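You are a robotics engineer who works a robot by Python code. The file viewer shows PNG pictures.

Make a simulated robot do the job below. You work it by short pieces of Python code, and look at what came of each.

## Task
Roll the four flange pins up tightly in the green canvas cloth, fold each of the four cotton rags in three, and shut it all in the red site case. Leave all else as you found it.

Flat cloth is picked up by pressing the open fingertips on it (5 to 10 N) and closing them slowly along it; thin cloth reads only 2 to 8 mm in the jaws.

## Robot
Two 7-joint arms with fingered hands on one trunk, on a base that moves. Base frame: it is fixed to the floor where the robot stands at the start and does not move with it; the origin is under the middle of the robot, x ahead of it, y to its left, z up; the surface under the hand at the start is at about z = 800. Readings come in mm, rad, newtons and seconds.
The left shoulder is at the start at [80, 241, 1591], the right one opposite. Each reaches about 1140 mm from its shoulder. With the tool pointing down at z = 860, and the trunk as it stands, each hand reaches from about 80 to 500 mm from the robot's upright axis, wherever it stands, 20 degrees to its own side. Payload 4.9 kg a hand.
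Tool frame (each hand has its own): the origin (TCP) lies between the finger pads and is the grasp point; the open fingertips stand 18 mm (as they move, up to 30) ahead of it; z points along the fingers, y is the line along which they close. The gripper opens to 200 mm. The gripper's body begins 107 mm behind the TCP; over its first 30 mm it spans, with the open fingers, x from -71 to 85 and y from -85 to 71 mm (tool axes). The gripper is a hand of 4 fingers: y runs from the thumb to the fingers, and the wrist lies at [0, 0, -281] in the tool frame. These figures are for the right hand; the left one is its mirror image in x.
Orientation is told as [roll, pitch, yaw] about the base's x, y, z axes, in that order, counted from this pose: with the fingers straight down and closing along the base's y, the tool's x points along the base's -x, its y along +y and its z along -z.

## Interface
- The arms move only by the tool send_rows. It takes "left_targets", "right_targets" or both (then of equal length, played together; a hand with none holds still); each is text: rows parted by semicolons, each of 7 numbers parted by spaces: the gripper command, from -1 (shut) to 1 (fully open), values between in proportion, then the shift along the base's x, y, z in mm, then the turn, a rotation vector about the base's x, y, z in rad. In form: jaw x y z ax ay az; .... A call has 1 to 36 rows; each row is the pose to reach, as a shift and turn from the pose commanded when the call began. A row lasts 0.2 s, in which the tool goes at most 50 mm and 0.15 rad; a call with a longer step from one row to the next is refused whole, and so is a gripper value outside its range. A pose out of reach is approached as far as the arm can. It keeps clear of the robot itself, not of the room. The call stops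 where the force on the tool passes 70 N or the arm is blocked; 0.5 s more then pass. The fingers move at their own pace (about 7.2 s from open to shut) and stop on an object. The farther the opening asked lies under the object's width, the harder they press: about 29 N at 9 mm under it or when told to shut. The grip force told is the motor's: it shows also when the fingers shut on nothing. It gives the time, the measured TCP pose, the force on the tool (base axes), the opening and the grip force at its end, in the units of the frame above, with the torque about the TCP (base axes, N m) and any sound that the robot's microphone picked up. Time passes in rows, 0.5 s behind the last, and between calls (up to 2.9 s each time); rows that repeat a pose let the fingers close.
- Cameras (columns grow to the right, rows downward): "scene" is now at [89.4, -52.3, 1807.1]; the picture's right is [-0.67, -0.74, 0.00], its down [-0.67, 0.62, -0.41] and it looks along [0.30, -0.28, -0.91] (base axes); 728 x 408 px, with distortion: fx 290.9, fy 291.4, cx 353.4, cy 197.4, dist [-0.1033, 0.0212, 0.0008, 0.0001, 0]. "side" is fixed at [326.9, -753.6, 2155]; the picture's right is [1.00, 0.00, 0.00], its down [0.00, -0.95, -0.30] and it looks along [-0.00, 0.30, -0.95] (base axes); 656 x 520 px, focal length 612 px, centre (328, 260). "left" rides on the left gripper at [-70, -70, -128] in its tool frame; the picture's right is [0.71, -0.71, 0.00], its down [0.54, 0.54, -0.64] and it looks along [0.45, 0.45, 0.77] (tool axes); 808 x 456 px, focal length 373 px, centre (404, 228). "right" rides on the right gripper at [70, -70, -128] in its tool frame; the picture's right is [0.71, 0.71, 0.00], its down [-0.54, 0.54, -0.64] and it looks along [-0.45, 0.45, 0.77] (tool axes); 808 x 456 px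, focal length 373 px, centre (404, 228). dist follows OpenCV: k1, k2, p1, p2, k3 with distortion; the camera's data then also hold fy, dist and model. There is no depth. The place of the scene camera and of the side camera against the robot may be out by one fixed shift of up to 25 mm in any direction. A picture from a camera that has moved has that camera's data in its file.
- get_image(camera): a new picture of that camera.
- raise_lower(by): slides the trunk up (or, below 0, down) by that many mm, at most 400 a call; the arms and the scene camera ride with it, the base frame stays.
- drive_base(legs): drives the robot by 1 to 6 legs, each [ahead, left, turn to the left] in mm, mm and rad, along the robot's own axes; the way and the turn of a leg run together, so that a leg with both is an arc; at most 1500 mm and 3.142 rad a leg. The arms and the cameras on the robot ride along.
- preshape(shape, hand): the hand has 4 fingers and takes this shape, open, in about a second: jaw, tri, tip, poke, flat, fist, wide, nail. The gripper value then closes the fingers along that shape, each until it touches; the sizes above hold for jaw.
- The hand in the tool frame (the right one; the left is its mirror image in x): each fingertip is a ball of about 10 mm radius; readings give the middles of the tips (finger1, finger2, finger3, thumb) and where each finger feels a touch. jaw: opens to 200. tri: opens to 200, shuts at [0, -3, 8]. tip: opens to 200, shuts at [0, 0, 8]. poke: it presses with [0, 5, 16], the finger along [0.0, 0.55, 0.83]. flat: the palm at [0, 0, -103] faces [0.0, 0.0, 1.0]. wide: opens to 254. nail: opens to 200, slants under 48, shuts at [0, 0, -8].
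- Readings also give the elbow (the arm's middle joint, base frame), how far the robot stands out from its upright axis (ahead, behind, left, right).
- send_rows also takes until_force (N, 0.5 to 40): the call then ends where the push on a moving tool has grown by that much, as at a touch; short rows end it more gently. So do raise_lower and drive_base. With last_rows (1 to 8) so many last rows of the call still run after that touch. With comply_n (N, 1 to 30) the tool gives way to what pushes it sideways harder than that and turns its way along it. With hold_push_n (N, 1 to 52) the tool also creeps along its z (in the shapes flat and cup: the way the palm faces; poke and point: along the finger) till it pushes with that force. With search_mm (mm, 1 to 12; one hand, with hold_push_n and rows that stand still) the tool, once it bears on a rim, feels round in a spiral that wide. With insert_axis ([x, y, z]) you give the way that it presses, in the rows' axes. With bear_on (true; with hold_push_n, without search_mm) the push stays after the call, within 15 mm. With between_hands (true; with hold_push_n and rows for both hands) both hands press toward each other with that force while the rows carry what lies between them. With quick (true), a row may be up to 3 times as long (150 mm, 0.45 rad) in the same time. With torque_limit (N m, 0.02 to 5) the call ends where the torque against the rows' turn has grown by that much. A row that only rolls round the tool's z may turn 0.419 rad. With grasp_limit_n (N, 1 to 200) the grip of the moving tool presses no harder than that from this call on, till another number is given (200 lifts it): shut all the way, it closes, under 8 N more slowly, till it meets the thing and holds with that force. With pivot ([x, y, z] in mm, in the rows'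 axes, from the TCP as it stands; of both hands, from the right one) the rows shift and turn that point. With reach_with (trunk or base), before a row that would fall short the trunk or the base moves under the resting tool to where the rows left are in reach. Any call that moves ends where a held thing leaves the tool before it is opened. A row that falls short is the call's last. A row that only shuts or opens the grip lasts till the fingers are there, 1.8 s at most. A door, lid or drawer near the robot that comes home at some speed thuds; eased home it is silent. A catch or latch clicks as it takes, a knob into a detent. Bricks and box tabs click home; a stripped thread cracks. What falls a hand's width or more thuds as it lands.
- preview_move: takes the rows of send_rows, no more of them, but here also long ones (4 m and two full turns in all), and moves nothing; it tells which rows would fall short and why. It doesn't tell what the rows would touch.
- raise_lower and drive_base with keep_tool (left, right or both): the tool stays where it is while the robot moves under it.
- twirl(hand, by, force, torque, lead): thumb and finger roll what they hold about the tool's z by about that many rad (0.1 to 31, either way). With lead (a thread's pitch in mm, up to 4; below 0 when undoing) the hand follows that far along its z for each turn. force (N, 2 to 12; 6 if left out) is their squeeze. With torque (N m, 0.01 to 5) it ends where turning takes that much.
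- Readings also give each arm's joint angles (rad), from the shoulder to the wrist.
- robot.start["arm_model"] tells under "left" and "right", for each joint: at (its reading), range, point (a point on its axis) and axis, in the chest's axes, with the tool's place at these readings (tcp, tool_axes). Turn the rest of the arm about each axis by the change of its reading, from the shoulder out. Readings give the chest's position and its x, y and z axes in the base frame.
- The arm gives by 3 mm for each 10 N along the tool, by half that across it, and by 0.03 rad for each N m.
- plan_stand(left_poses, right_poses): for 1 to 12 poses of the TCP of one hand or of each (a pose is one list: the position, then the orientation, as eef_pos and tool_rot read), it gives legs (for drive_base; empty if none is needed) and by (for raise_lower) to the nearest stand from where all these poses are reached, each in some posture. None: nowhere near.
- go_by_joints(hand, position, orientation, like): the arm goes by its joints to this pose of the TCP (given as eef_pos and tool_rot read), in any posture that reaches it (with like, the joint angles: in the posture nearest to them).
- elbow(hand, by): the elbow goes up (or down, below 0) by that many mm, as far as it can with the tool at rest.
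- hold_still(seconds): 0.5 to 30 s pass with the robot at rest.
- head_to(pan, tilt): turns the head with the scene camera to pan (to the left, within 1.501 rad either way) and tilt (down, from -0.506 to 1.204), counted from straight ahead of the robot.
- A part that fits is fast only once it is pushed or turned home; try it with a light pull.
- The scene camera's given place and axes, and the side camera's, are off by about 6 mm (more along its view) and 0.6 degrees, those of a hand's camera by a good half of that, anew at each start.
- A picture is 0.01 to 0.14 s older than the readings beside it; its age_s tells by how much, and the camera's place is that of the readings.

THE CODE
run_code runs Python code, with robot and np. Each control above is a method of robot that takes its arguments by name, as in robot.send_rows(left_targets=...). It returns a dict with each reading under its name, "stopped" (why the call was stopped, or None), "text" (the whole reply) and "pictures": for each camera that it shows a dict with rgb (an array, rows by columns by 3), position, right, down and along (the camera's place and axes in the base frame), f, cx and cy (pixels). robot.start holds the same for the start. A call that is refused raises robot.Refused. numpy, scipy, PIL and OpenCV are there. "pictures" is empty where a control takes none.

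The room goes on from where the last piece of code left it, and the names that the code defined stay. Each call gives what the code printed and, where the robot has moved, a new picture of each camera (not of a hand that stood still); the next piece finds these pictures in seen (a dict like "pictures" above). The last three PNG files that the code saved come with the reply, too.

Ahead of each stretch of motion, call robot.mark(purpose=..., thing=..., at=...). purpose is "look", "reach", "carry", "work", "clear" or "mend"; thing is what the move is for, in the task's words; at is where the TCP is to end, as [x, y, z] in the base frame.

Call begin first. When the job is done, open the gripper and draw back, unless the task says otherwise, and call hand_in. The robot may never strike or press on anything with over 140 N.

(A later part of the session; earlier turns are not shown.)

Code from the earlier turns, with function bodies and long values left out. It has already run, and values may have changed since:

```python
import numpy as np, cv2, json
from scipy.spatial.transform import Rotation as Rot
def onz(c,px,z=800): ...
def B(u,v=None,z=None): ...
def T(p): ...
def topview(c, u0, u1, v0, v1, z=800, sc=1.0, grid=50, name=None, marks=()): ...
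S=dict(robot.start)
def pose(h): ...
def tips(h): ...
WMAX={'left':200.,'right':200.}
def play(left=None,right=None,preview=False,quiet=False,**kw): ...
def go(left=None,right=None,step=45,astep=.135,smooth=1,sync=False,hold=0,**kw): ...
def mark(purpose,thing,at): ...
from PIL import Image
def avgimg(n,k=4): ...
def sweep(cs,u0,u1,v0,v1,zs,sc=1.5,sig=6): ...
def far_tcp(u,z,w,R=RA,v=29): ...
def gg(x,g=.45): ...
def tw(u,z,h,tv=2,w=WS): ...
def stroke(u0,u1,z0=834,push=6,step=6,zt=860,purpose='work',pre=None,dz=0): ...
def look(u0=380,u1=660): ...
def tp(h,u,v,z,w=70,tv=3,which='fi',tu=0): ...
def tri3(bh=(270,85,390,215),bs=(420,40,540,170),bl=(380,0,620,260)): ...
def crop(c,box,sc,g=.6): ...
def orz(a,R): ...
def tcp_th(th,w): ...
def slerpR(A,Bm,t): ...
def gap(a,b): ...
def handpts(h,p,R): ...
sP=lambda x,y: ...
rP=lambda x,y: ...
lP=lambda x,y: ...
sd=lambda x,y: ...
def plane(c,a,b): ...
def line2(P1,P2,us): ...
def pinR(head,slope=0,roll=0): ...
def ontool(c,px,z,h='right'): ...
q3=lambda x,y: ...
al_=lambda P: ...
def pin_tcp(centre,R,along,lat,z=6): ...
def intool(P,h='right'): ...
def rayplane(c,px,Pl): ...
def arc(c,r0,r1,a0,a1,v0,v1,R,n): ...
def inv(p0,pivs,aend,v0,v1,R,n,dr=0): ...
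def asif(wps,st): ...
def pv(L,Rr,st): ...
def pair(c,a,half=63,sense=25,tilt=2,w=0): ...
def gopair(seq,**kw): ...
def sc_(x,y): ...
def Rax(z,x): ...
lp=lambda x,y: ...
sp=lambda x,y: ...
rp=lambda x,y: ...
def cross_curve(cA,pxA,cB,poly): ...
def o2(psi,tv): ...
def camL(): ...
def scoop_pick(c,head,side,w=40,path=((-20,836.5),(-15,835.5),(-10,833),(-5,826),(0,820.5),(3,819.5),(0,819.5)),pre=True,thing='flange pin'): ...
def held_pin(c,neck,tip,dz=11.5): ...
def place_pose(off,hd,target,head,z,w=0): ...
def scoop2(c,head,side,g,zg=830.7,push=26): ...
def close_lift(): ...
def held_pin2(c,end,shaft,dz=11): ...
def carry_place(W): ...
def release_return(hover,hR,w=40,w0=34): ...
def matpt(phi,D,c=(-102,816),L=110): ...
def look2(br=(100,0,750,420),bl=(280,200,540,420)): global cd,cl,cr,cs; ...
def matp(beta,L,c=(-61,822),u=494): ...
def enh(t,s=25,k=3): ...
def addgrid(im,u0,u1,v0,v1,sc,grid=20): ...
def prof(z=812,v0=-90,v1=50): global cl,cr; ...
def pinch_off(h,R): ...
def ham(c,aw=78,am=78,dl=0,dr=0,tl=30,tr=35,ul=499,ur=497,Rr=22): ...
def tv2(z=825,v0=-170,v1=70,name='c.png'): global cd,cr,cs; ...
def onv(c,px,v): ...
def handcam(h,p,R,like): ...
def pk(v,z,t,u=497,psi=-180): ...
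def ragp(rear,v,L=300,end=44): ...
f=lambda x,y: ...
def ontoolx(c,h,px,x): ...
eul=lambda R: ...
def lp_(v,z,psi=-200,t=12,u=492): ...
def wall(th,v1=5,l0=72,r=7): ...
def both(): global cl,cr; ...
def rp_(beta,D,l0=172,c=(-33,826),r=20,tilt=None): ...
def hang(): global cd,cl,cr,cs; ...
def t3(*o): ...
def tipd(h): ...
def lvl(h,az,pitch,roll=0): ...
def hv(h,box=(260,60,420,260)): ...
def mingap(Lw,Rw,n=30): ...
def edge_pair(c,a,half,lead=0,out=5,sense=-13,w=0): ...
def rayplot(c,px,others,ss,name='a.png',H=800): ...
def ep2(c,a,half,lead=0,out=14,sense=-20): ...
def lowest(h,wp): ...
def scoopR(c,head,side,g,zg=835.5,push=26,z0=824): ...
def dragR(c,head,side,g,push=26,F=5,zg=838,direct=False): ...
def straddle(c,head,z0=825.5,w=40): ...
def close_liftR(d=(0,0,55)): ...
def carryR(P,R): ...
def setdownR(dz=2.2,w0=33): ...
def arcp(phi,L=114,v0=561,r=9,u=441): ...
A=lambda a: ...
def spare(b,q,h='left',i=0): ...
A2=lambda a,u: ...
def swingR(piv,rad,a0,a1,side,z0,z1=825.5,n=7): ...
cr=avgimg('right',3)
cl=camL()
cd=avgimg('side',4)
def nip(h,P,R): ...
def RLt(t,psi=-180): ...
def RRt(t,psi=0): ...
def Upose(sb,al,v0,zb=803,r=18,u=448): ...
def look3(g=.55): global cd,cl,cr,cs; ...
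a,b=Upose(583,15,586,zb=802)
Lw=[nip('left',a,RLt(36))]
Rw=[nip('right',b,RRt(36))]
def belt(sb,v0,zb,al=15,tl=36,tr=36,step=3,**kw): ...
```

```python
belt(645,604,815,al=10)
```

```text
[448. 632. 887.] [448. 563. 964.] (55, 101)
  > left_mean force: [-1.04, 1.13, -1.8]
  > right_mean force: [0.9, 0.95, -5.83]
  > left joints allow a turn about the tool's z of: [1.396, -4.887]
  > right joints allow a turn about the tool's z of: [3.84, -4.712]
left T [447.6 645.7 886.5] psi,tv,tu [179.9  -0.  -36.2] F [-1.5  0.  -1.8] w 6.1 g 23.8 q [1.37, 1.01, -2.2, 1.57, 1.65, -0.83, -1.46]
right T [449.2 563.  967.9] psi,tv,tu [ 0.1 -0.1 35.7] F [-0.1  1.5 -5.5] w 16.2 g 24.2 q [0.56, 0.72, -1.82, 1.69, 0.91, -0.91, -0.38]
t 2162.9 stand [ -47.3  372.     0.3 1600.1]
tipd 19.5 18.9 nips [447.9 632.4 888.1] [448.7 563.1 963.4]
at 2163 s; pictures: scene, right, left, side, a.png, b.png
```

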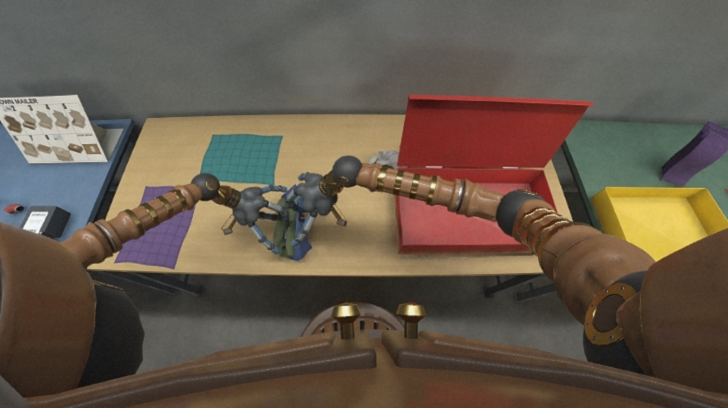

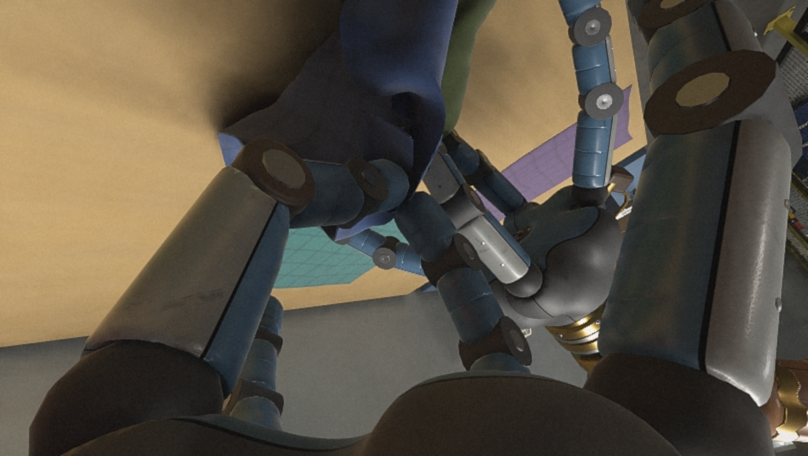

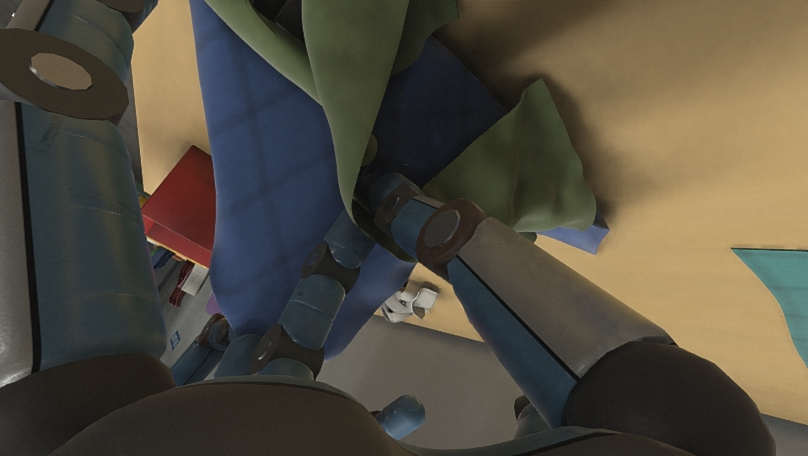

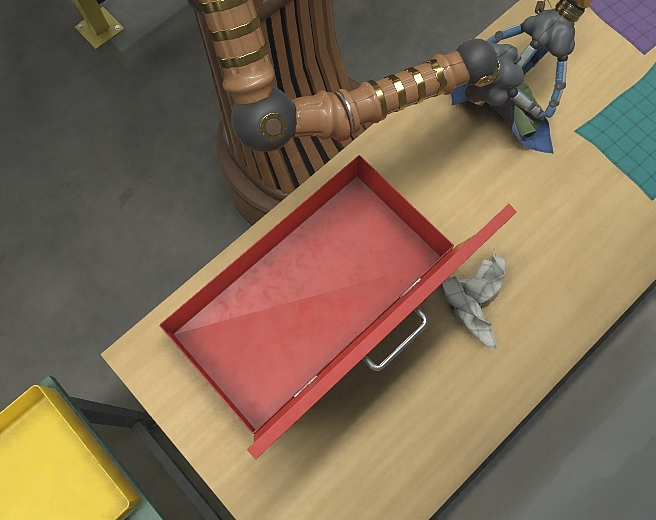

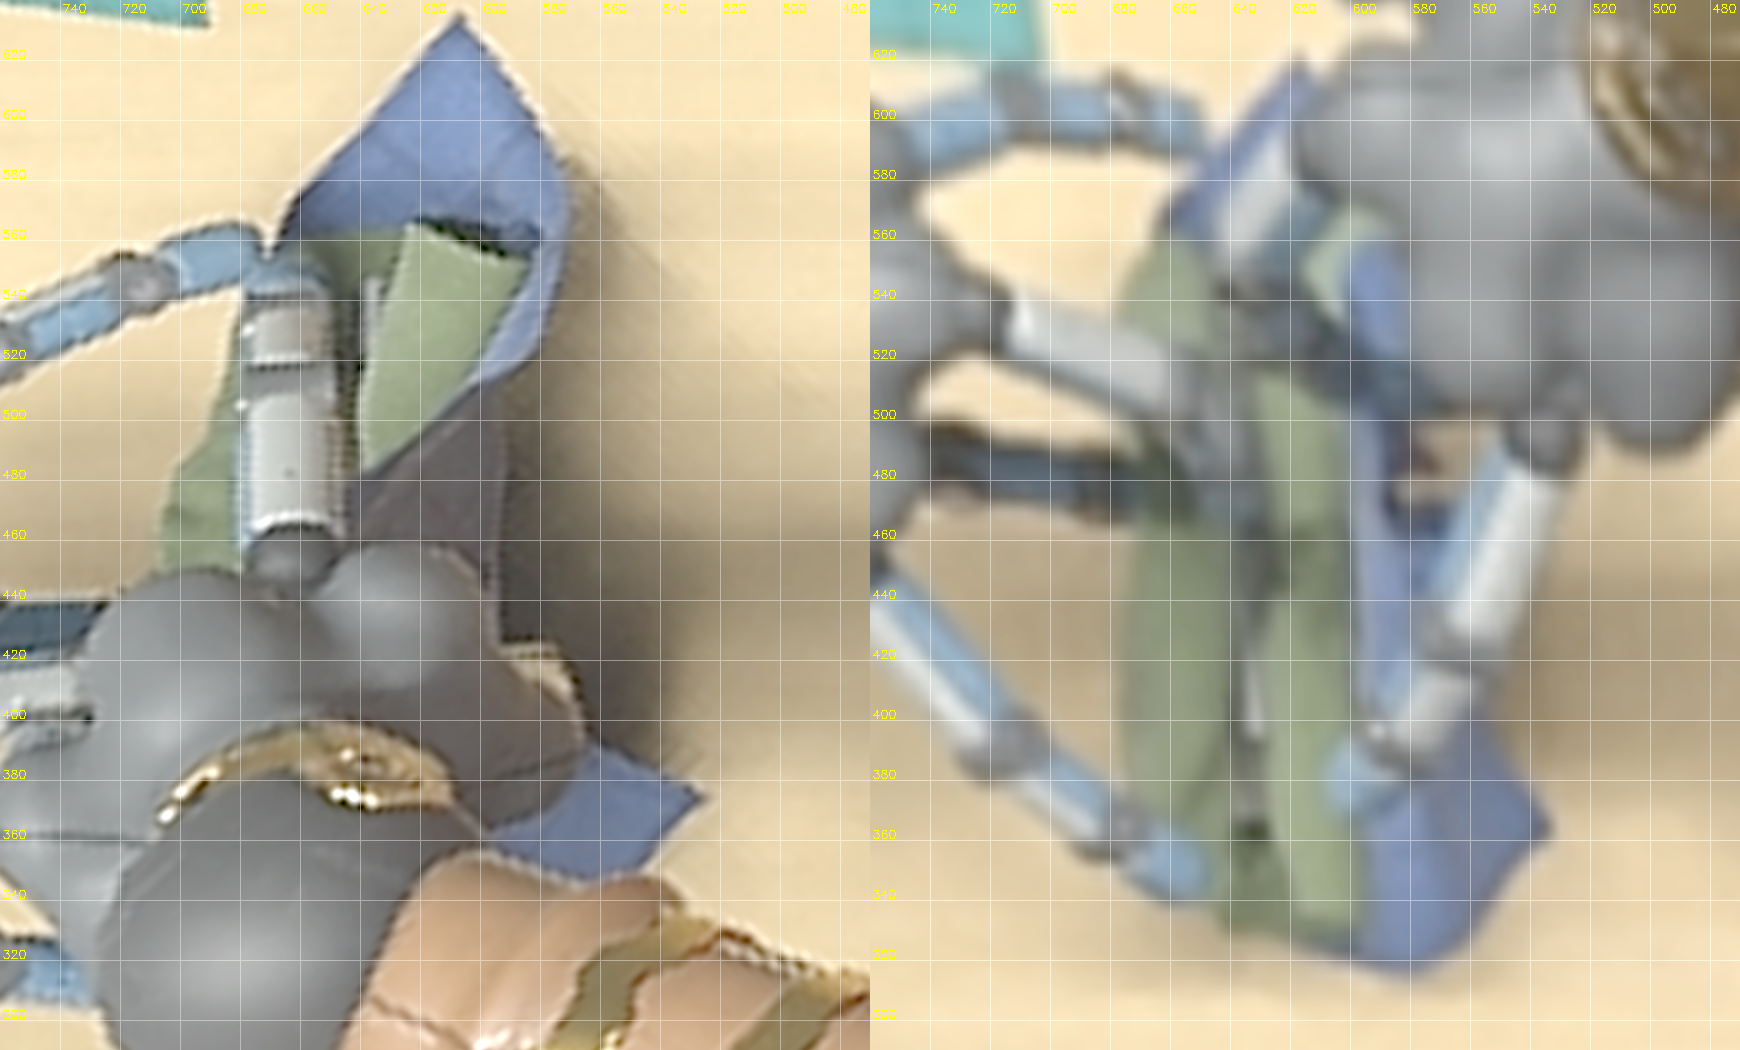

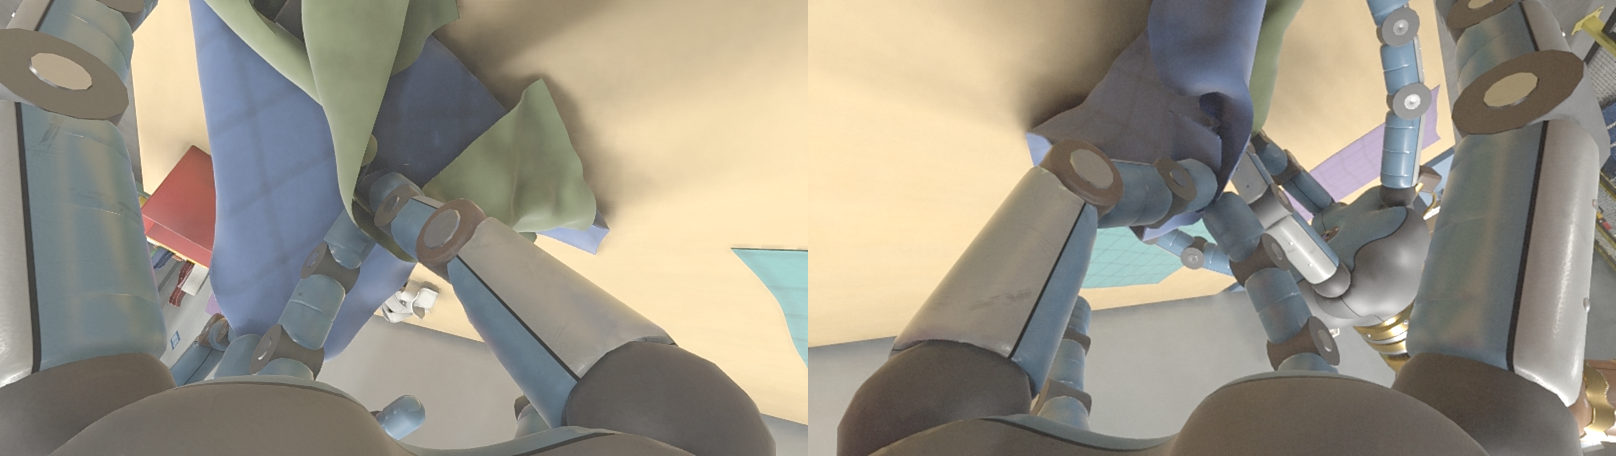

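```python
belt(667,608,821,al=8)
```

```text
[448. 631. 871.] [448. 568. 992.] (55, 102)
  > left_mean force: [-1.15, 0.65, -1.29]
  > right_mean force: [0.87, -0.54, -5.45]
  > left joints allow a turn about the tool's z of: [1.396, -4.887]
  > right joints allow a turn about the tool's z of: [3.84, -4.887]
left T [447.7 643.8 870.1] psi,tv,tu [179.9  -0.  -36.2] F [-1.3 -0.4 -1.3] w 6.1 g 24.0 q [1.37, 0.98, -2.2, 1.53, 1.64, -0.83, -1.49]
right T [448.2 568.  996.8] psi,tv,tu [ 0.1 -0.1 36.1] F [ 0.9  0.1 -5.1] w 16.2 g 24.1 q [0.56, 0.74, -1.79, 1.74, 0.91, -0.95, -0.34]
t 2166.4 stand [ -47.3  372.     0.3 1600.1]
tipd 19.5 18.9 nips [448.  630.5 871.7] [447.8 568.1 992.3]
at 2167 s; pictures: scene, right, left, side, a.png, b.png
```

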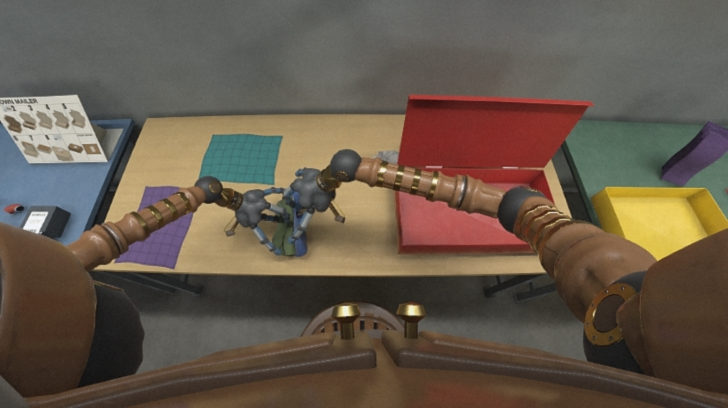

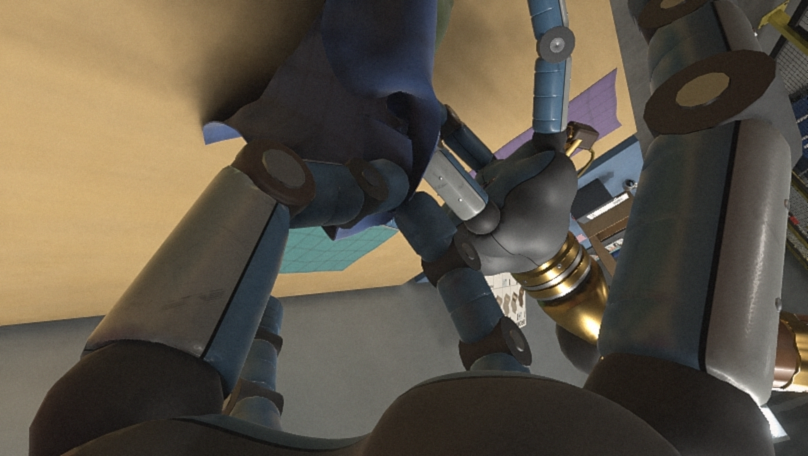

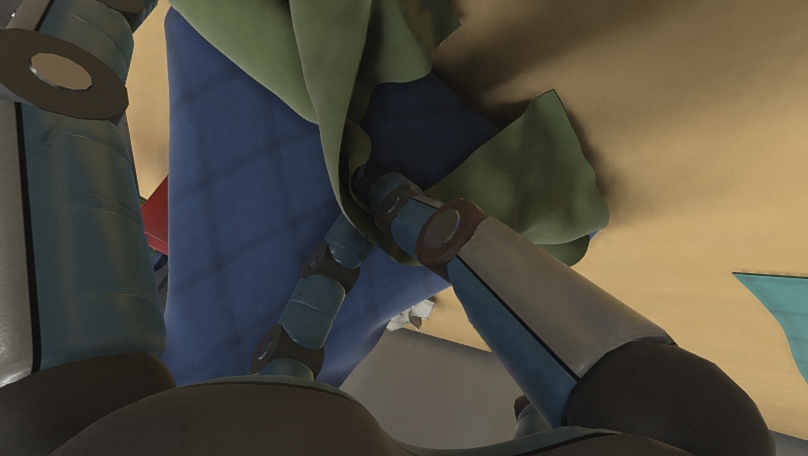

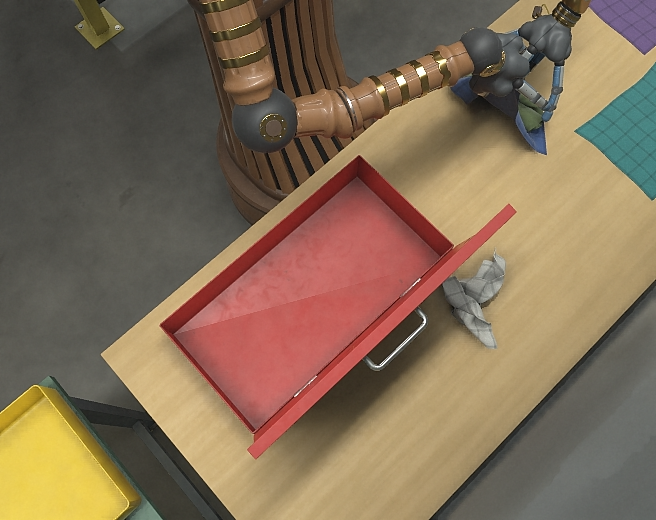

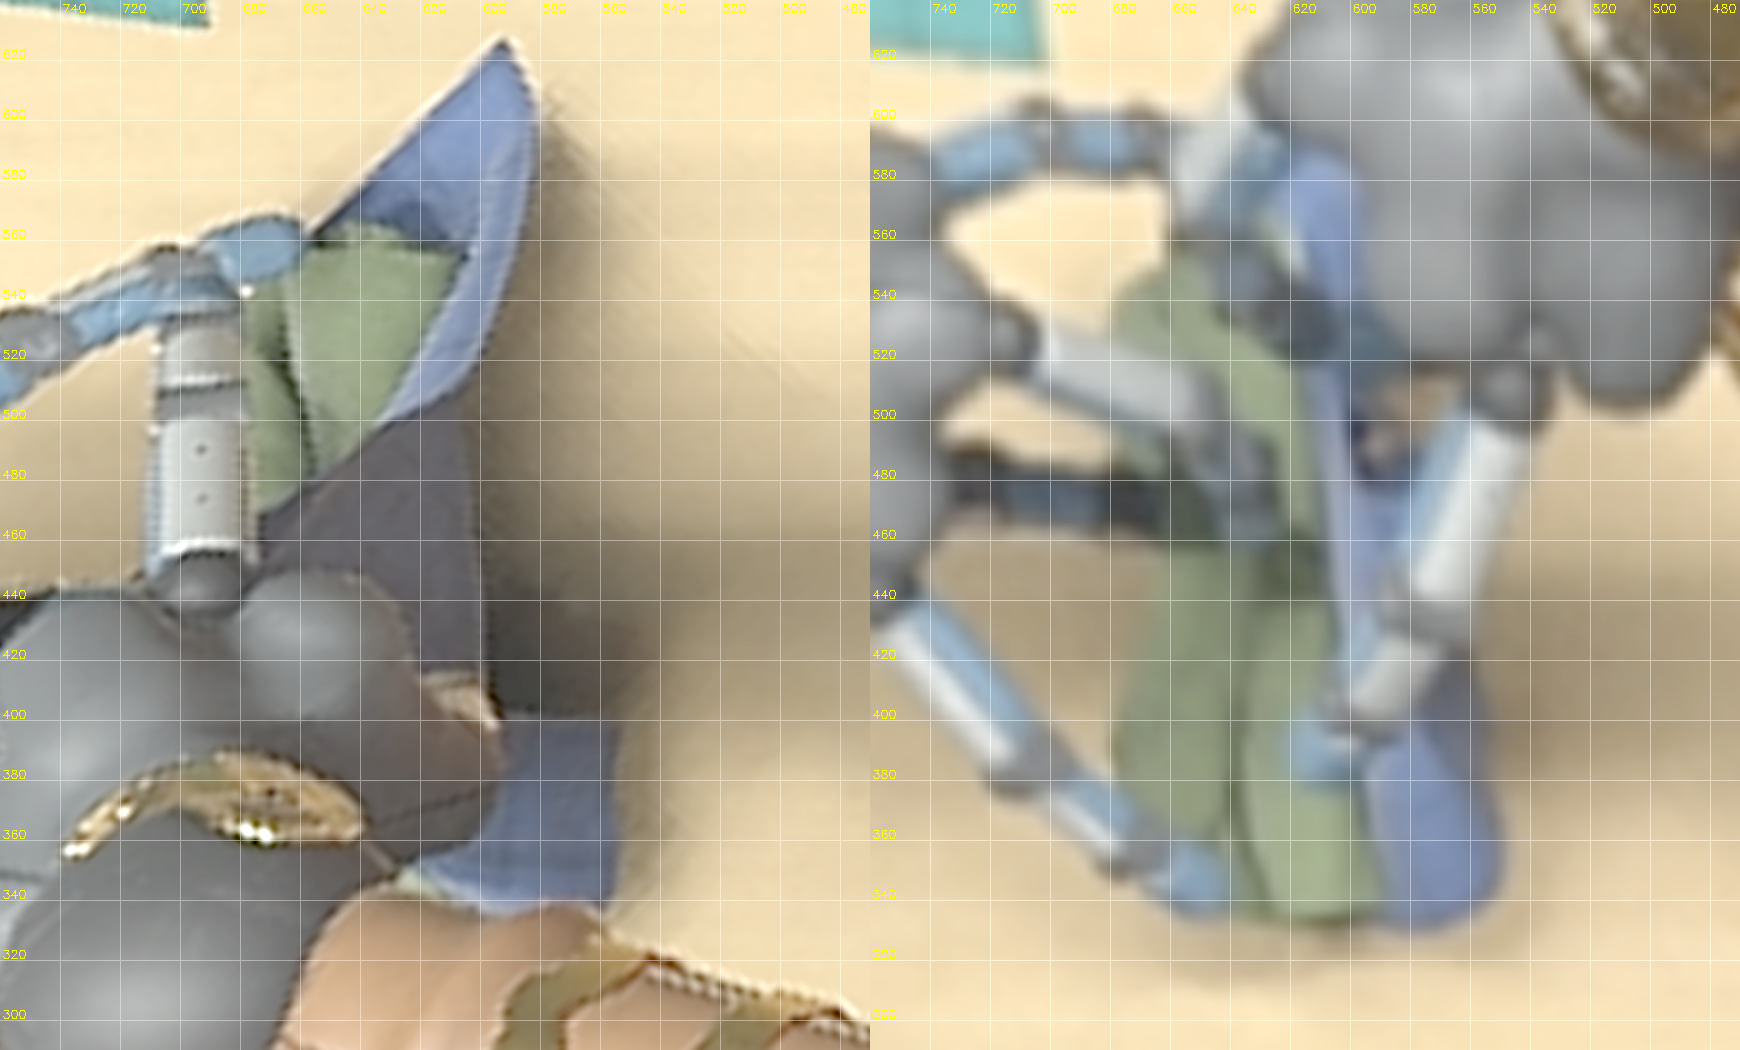

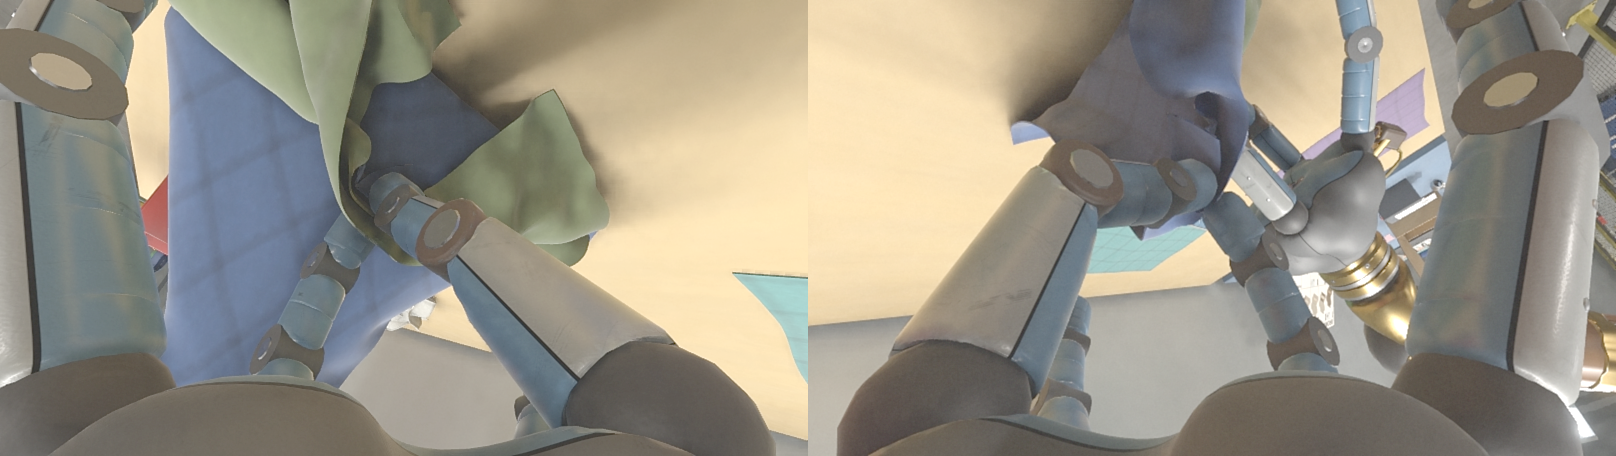

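```python
print(T(cl['position']))
for px in [(553,90),(460,22),(430,72),(497,122),(608,215)]:
    print(px,[T(onz(cl,px,z)).round() for z in (802,815,830)])
Image.fromarray(gg(cl['rgb'][0:300,150:650],.45)).resize((1500,900),Image.BICUBIC).save('a.png')
cs=avgimg('scene',12)
Image.fromarray(gg(cs['rgb'][160:280,220:360],.6)).resize((1260,1080),Image.BICUBIC).save('b.png')
```

```text
[377.3 774.8 932.3]
(553, 90) [array([464., 689., 802.]), array([455., 697., 815.]), array([445., 707., 830.])]
(460, 22) [array([418., 674., 802.]), array([414., 684., 815.]), array([410., 696., 830.])]
(430, 72) [array([429., 645., 802.]), array([424., 658., 815.]), array([418., 673., 830.])]
(497, 122) [array([469., 655., 802.]), array([460., 667., 815.]), array([449., 681., 830.])]
(608, 215) [array([555., 671., 802.]), array([537., 682., 815.]), array([517., 694., 830.])]
at 2167 s; pictures: a.png, b.png
```

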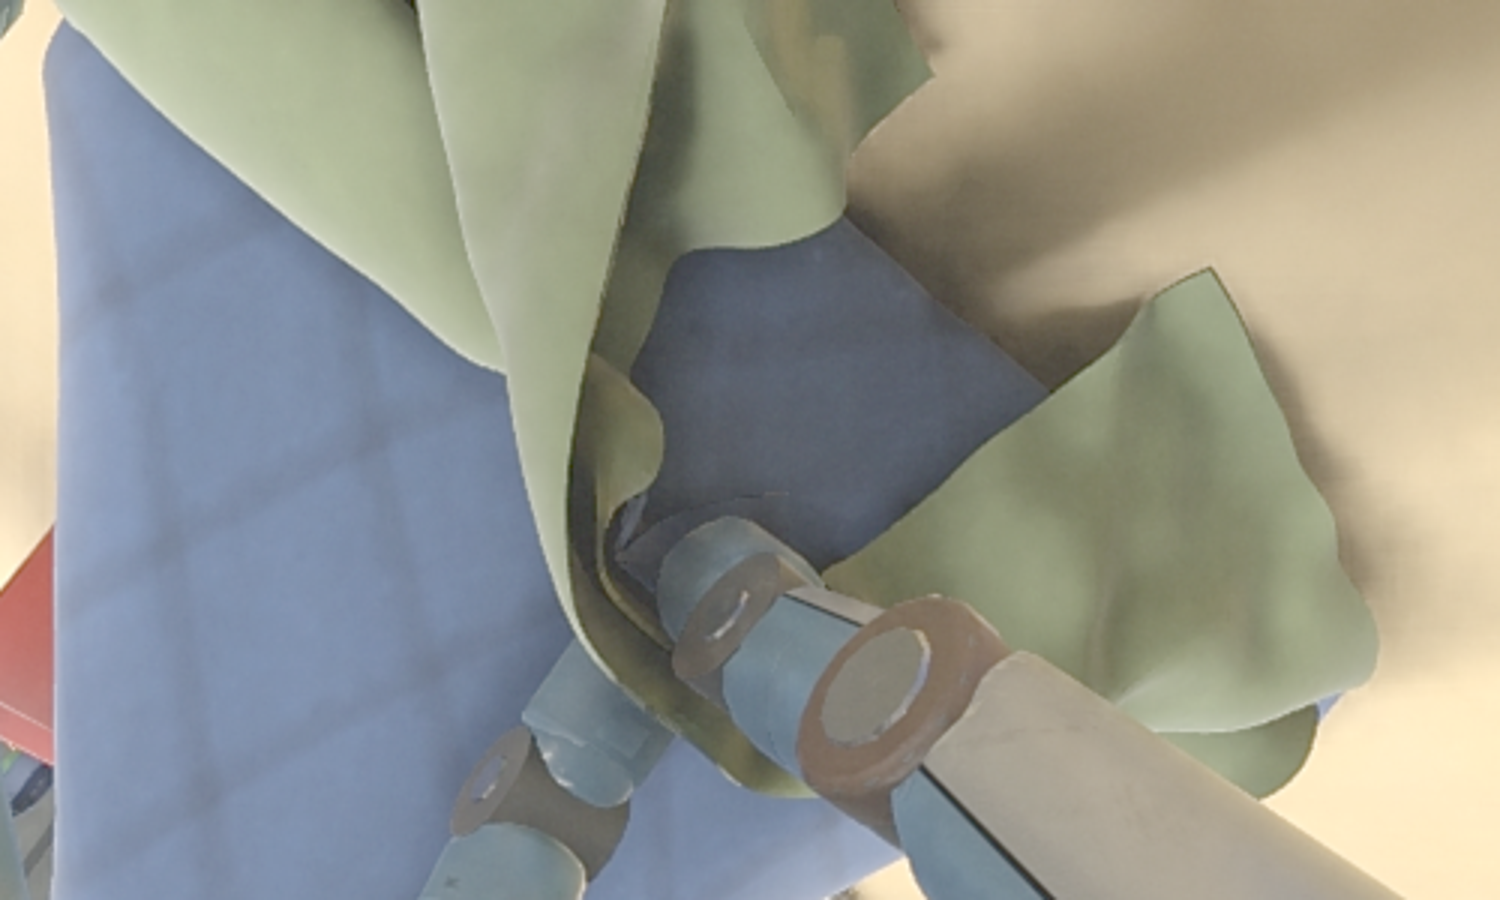

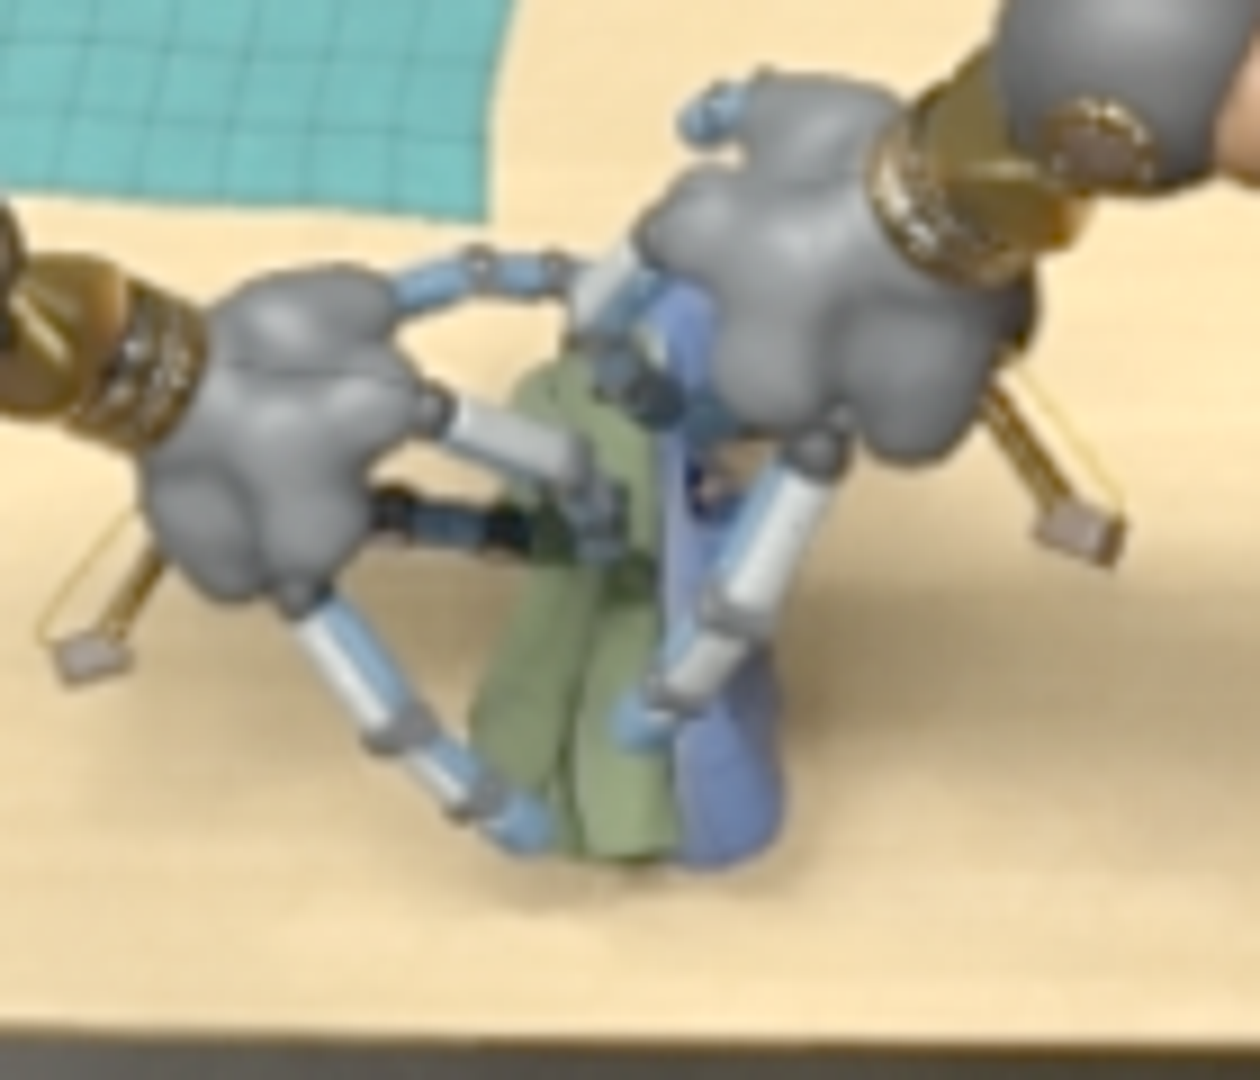

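```python
mark('work','green canvas cloth',(448,570,822))
Lw=[nip('left',(448,590,869),RLt(36)),nip('left',(448,560,860),RLt(36)),nip('left',(448,565,842),RLt(32)),nip('left',(448,569,826),RLt(26))]
Rw=[nip('right',(448,528,993),RRt(36)),nip('right',(448,490,995),RRt(34)),nip('right',(448,484,995),RRt(32)),nip('right',(448,486,995),RRt(30))]
print(min(mingap(Lw,Rw)))
r=go(left=Lw,right=Rw,sync=True,step=6,astep=.04,hold=3)
def look3(g=.55,v0=400,v1=690):
    global cl,cr,cs,cd
    cl=camL();cr=avgimg('right',3);cs=avgimg('scene',5);cd=avgimg('side',5)
    Image.fromarray(np.hstack([gg(topview(c_,290,640,v0,v1,z=820,sc=3,grid=20),.6) for c_ in (cd,cs)])).save('a.png')
    Image.fromarray(np.hstack([gg(cl['rgb'],g),gg(cr['rgb'],g)])).save('b.png')
    print('tipd',tipd('left'),tipd('right'),'nips',(T(pose('left')[0])+pinch_off('left',pose('left')[1])).round(1),(T(pose('right')[0])+pinch_off('right',pose('right')[1])).round(1))
look3()
```

```text
(73, 135)
  > left_mean force: [3.84, 8.53, 39.09]
  > right_mean force: [0.67, -0.08, -3.7]
  > left joints allow a turn about the tool's z of: [1.92, -4.538]
  > right joints allow a turn about the tool's z of: [3.84, -4.189]
left T [449.6 586.2 841.2] psi,tv,tu [180.   -0.2 -26.5] F [-3.5  8.6 38.6] w 9.9 g 23.9 q [1.19, 0.98, -2.25, 1.58, 1.32, -0.74, -1.07]
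right T [ 447.1  485.9 1000.3] psi,tv,tu [ 0.2  0.1 30. ] F [ 0.5  0.5 -3.7] w 16.2 g 24.4 q [0.7, 0.82, -1.88, 1.85, 0.93, -1.04, -0.34]
t 2171.4 stand [ -47.3  372.     0.3 1601. ]
tipd 18.9 18.9 nips [449.6 569.8 843.2] [446.7 485.5 995.9]
at 2176 s; pictures: scene, right, left, side, a.png, b.png
```

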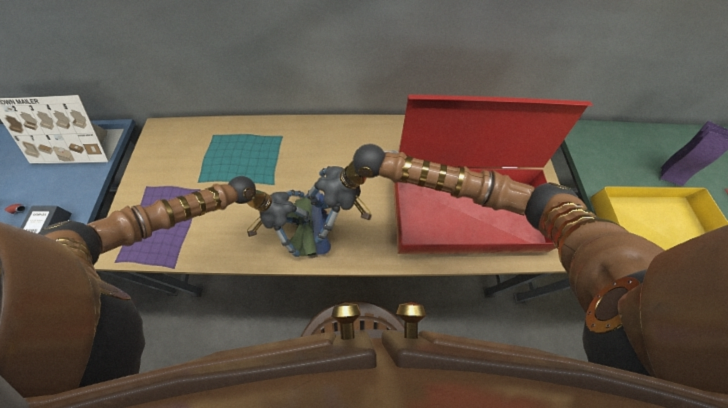

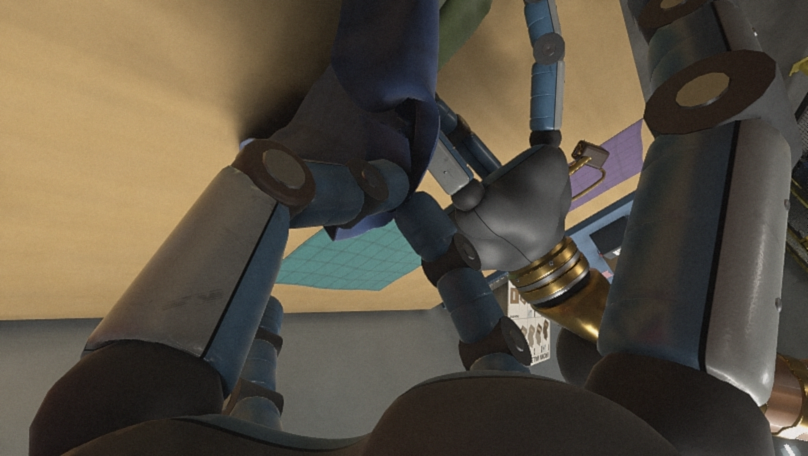

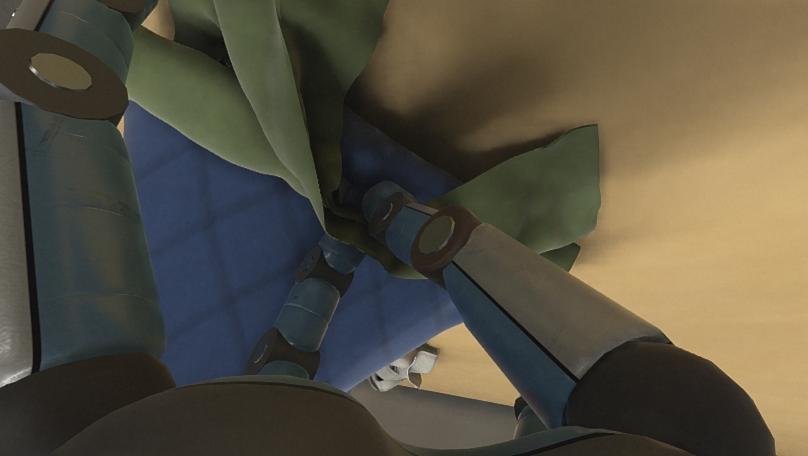

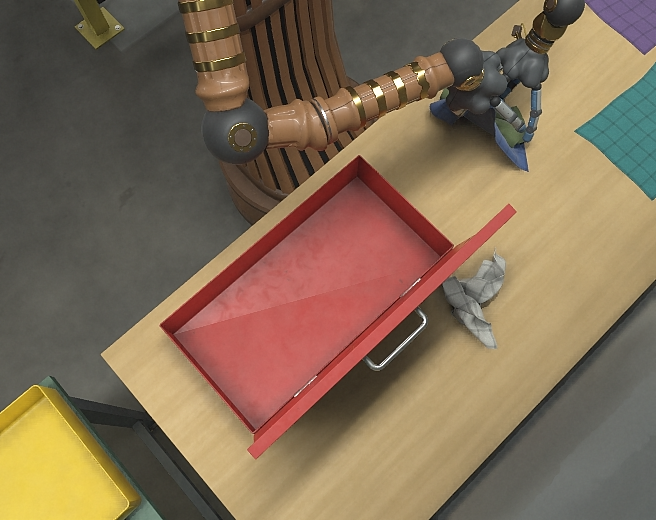

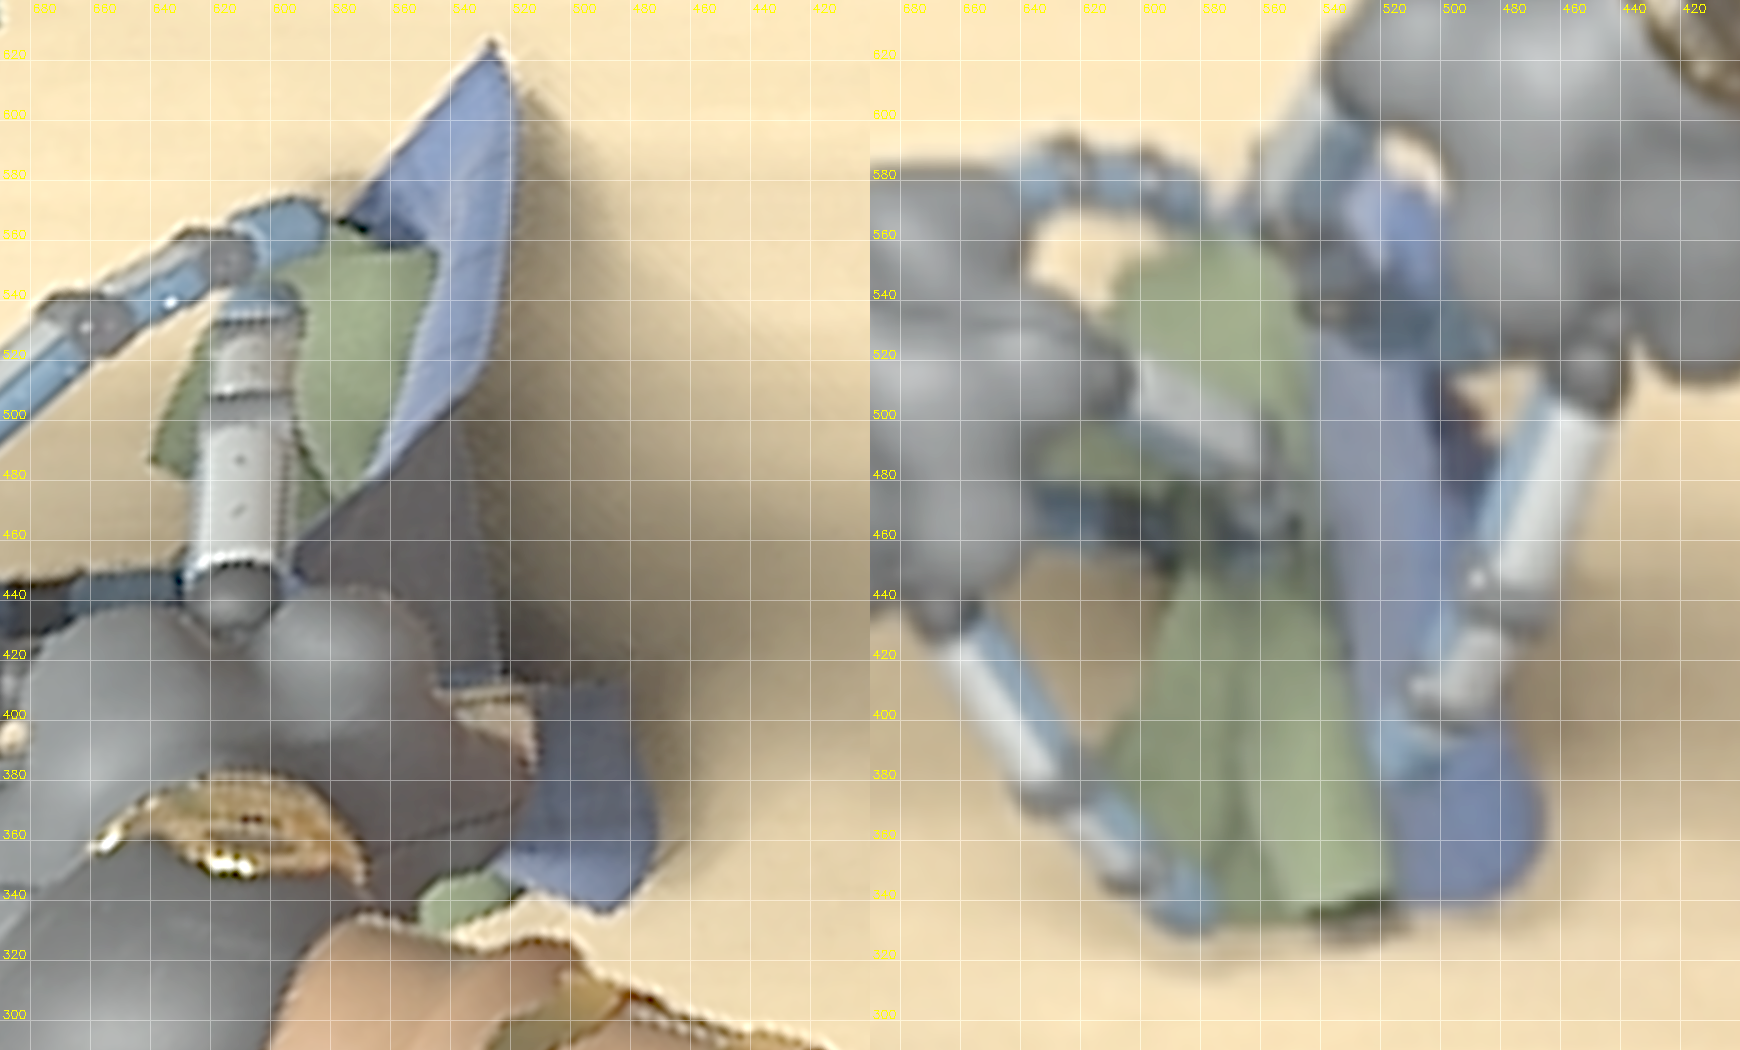

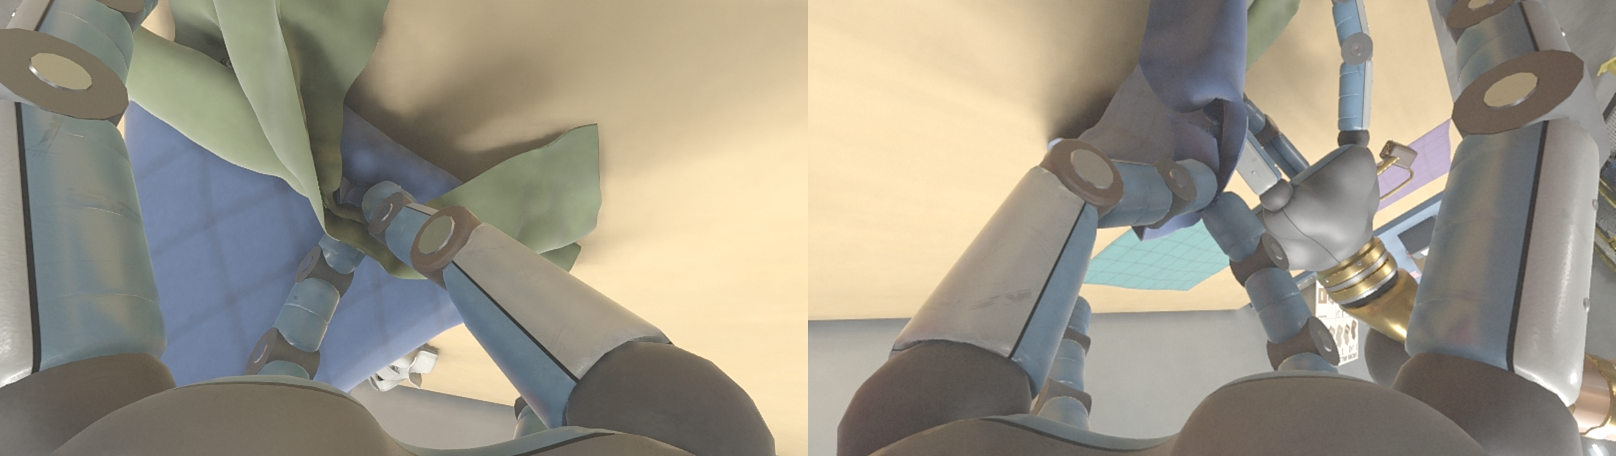

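```python
print(Lw[-1][0],T(pose('left')[0]),S['left_fingertips'],tips('left'))
```

```text
[447.6 582.4 826.8] [449.6 586.2 841.2] [[-114.8, 0.1, 6.2], [-0.1, 25.0, 5.8], [115.3, -0.5, 5.5], [0.1, 6.1, 5.2]] [[334.9 583.2 835.2]
 [449.5 561.2 847.2]
 [565.  584.3 836.5]
 [449.7 578.4 839.3]]
at 2176 s; pictures: none, as the robot has not moved
```

```python
CMD={}
def rowtext(h,seq):
    p0,Rr=pose(h);out=[]
    if h in CMD:
        c=CMD.pop(h);p0,Rr=B(c[0]),c[1]
    for p,R,w in seq:
        d=B(p)-p0;rv=Rot.from_matrix(R@Rr.T).as_rotvec()
        out.append('%.4f %.2f %.2f %.2f %.4f %.4f %.4f'%(np.clip(2*w/WMAX[h]-1,-1,1),*d,*rv))
    return '; '.join(out)
CMD['left']=(Lw[-1][0],Lw[-1][1])
mark('mend','green canvas cloth',(449,612,828))
W=[nip('left',(449,570,842),RLt(26)),nip('left',(449,576,848),RLt(26)),nip('left',(449,586,845),RLt(26)),nip('left',(449,594,838),RLt(26)),nip('left',(449,599,830),RLt(26))]
r=play(left=W+[W[-1]]*2)
look3()
```

```text
> left_mean force: [0.41, 0.73, -0.18]
  > right_mean force: [0.73, -0.02, -3.1]
  > left joints allow a turn about the tool's z of: [1.745, -4.538]
left T [448.6 615.2 828.4] psi,tv,tu [-179.9    0.1  -25.8] F [-0.2  0.7 -0.1] w 6.9 g 24.1 q [1.22, 0.98, -2.26, 1.54, 1.36, -0.74, -1.14]
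t 2178.0 stand [ -47.3  372.     0.3 1600.8]
tipd 19.2 18.9 nips [448.9 601.6 828. ] [447.9 485.9 996.1]
at 2186 s; pictures: scene, left, side, a.png, b.png
```

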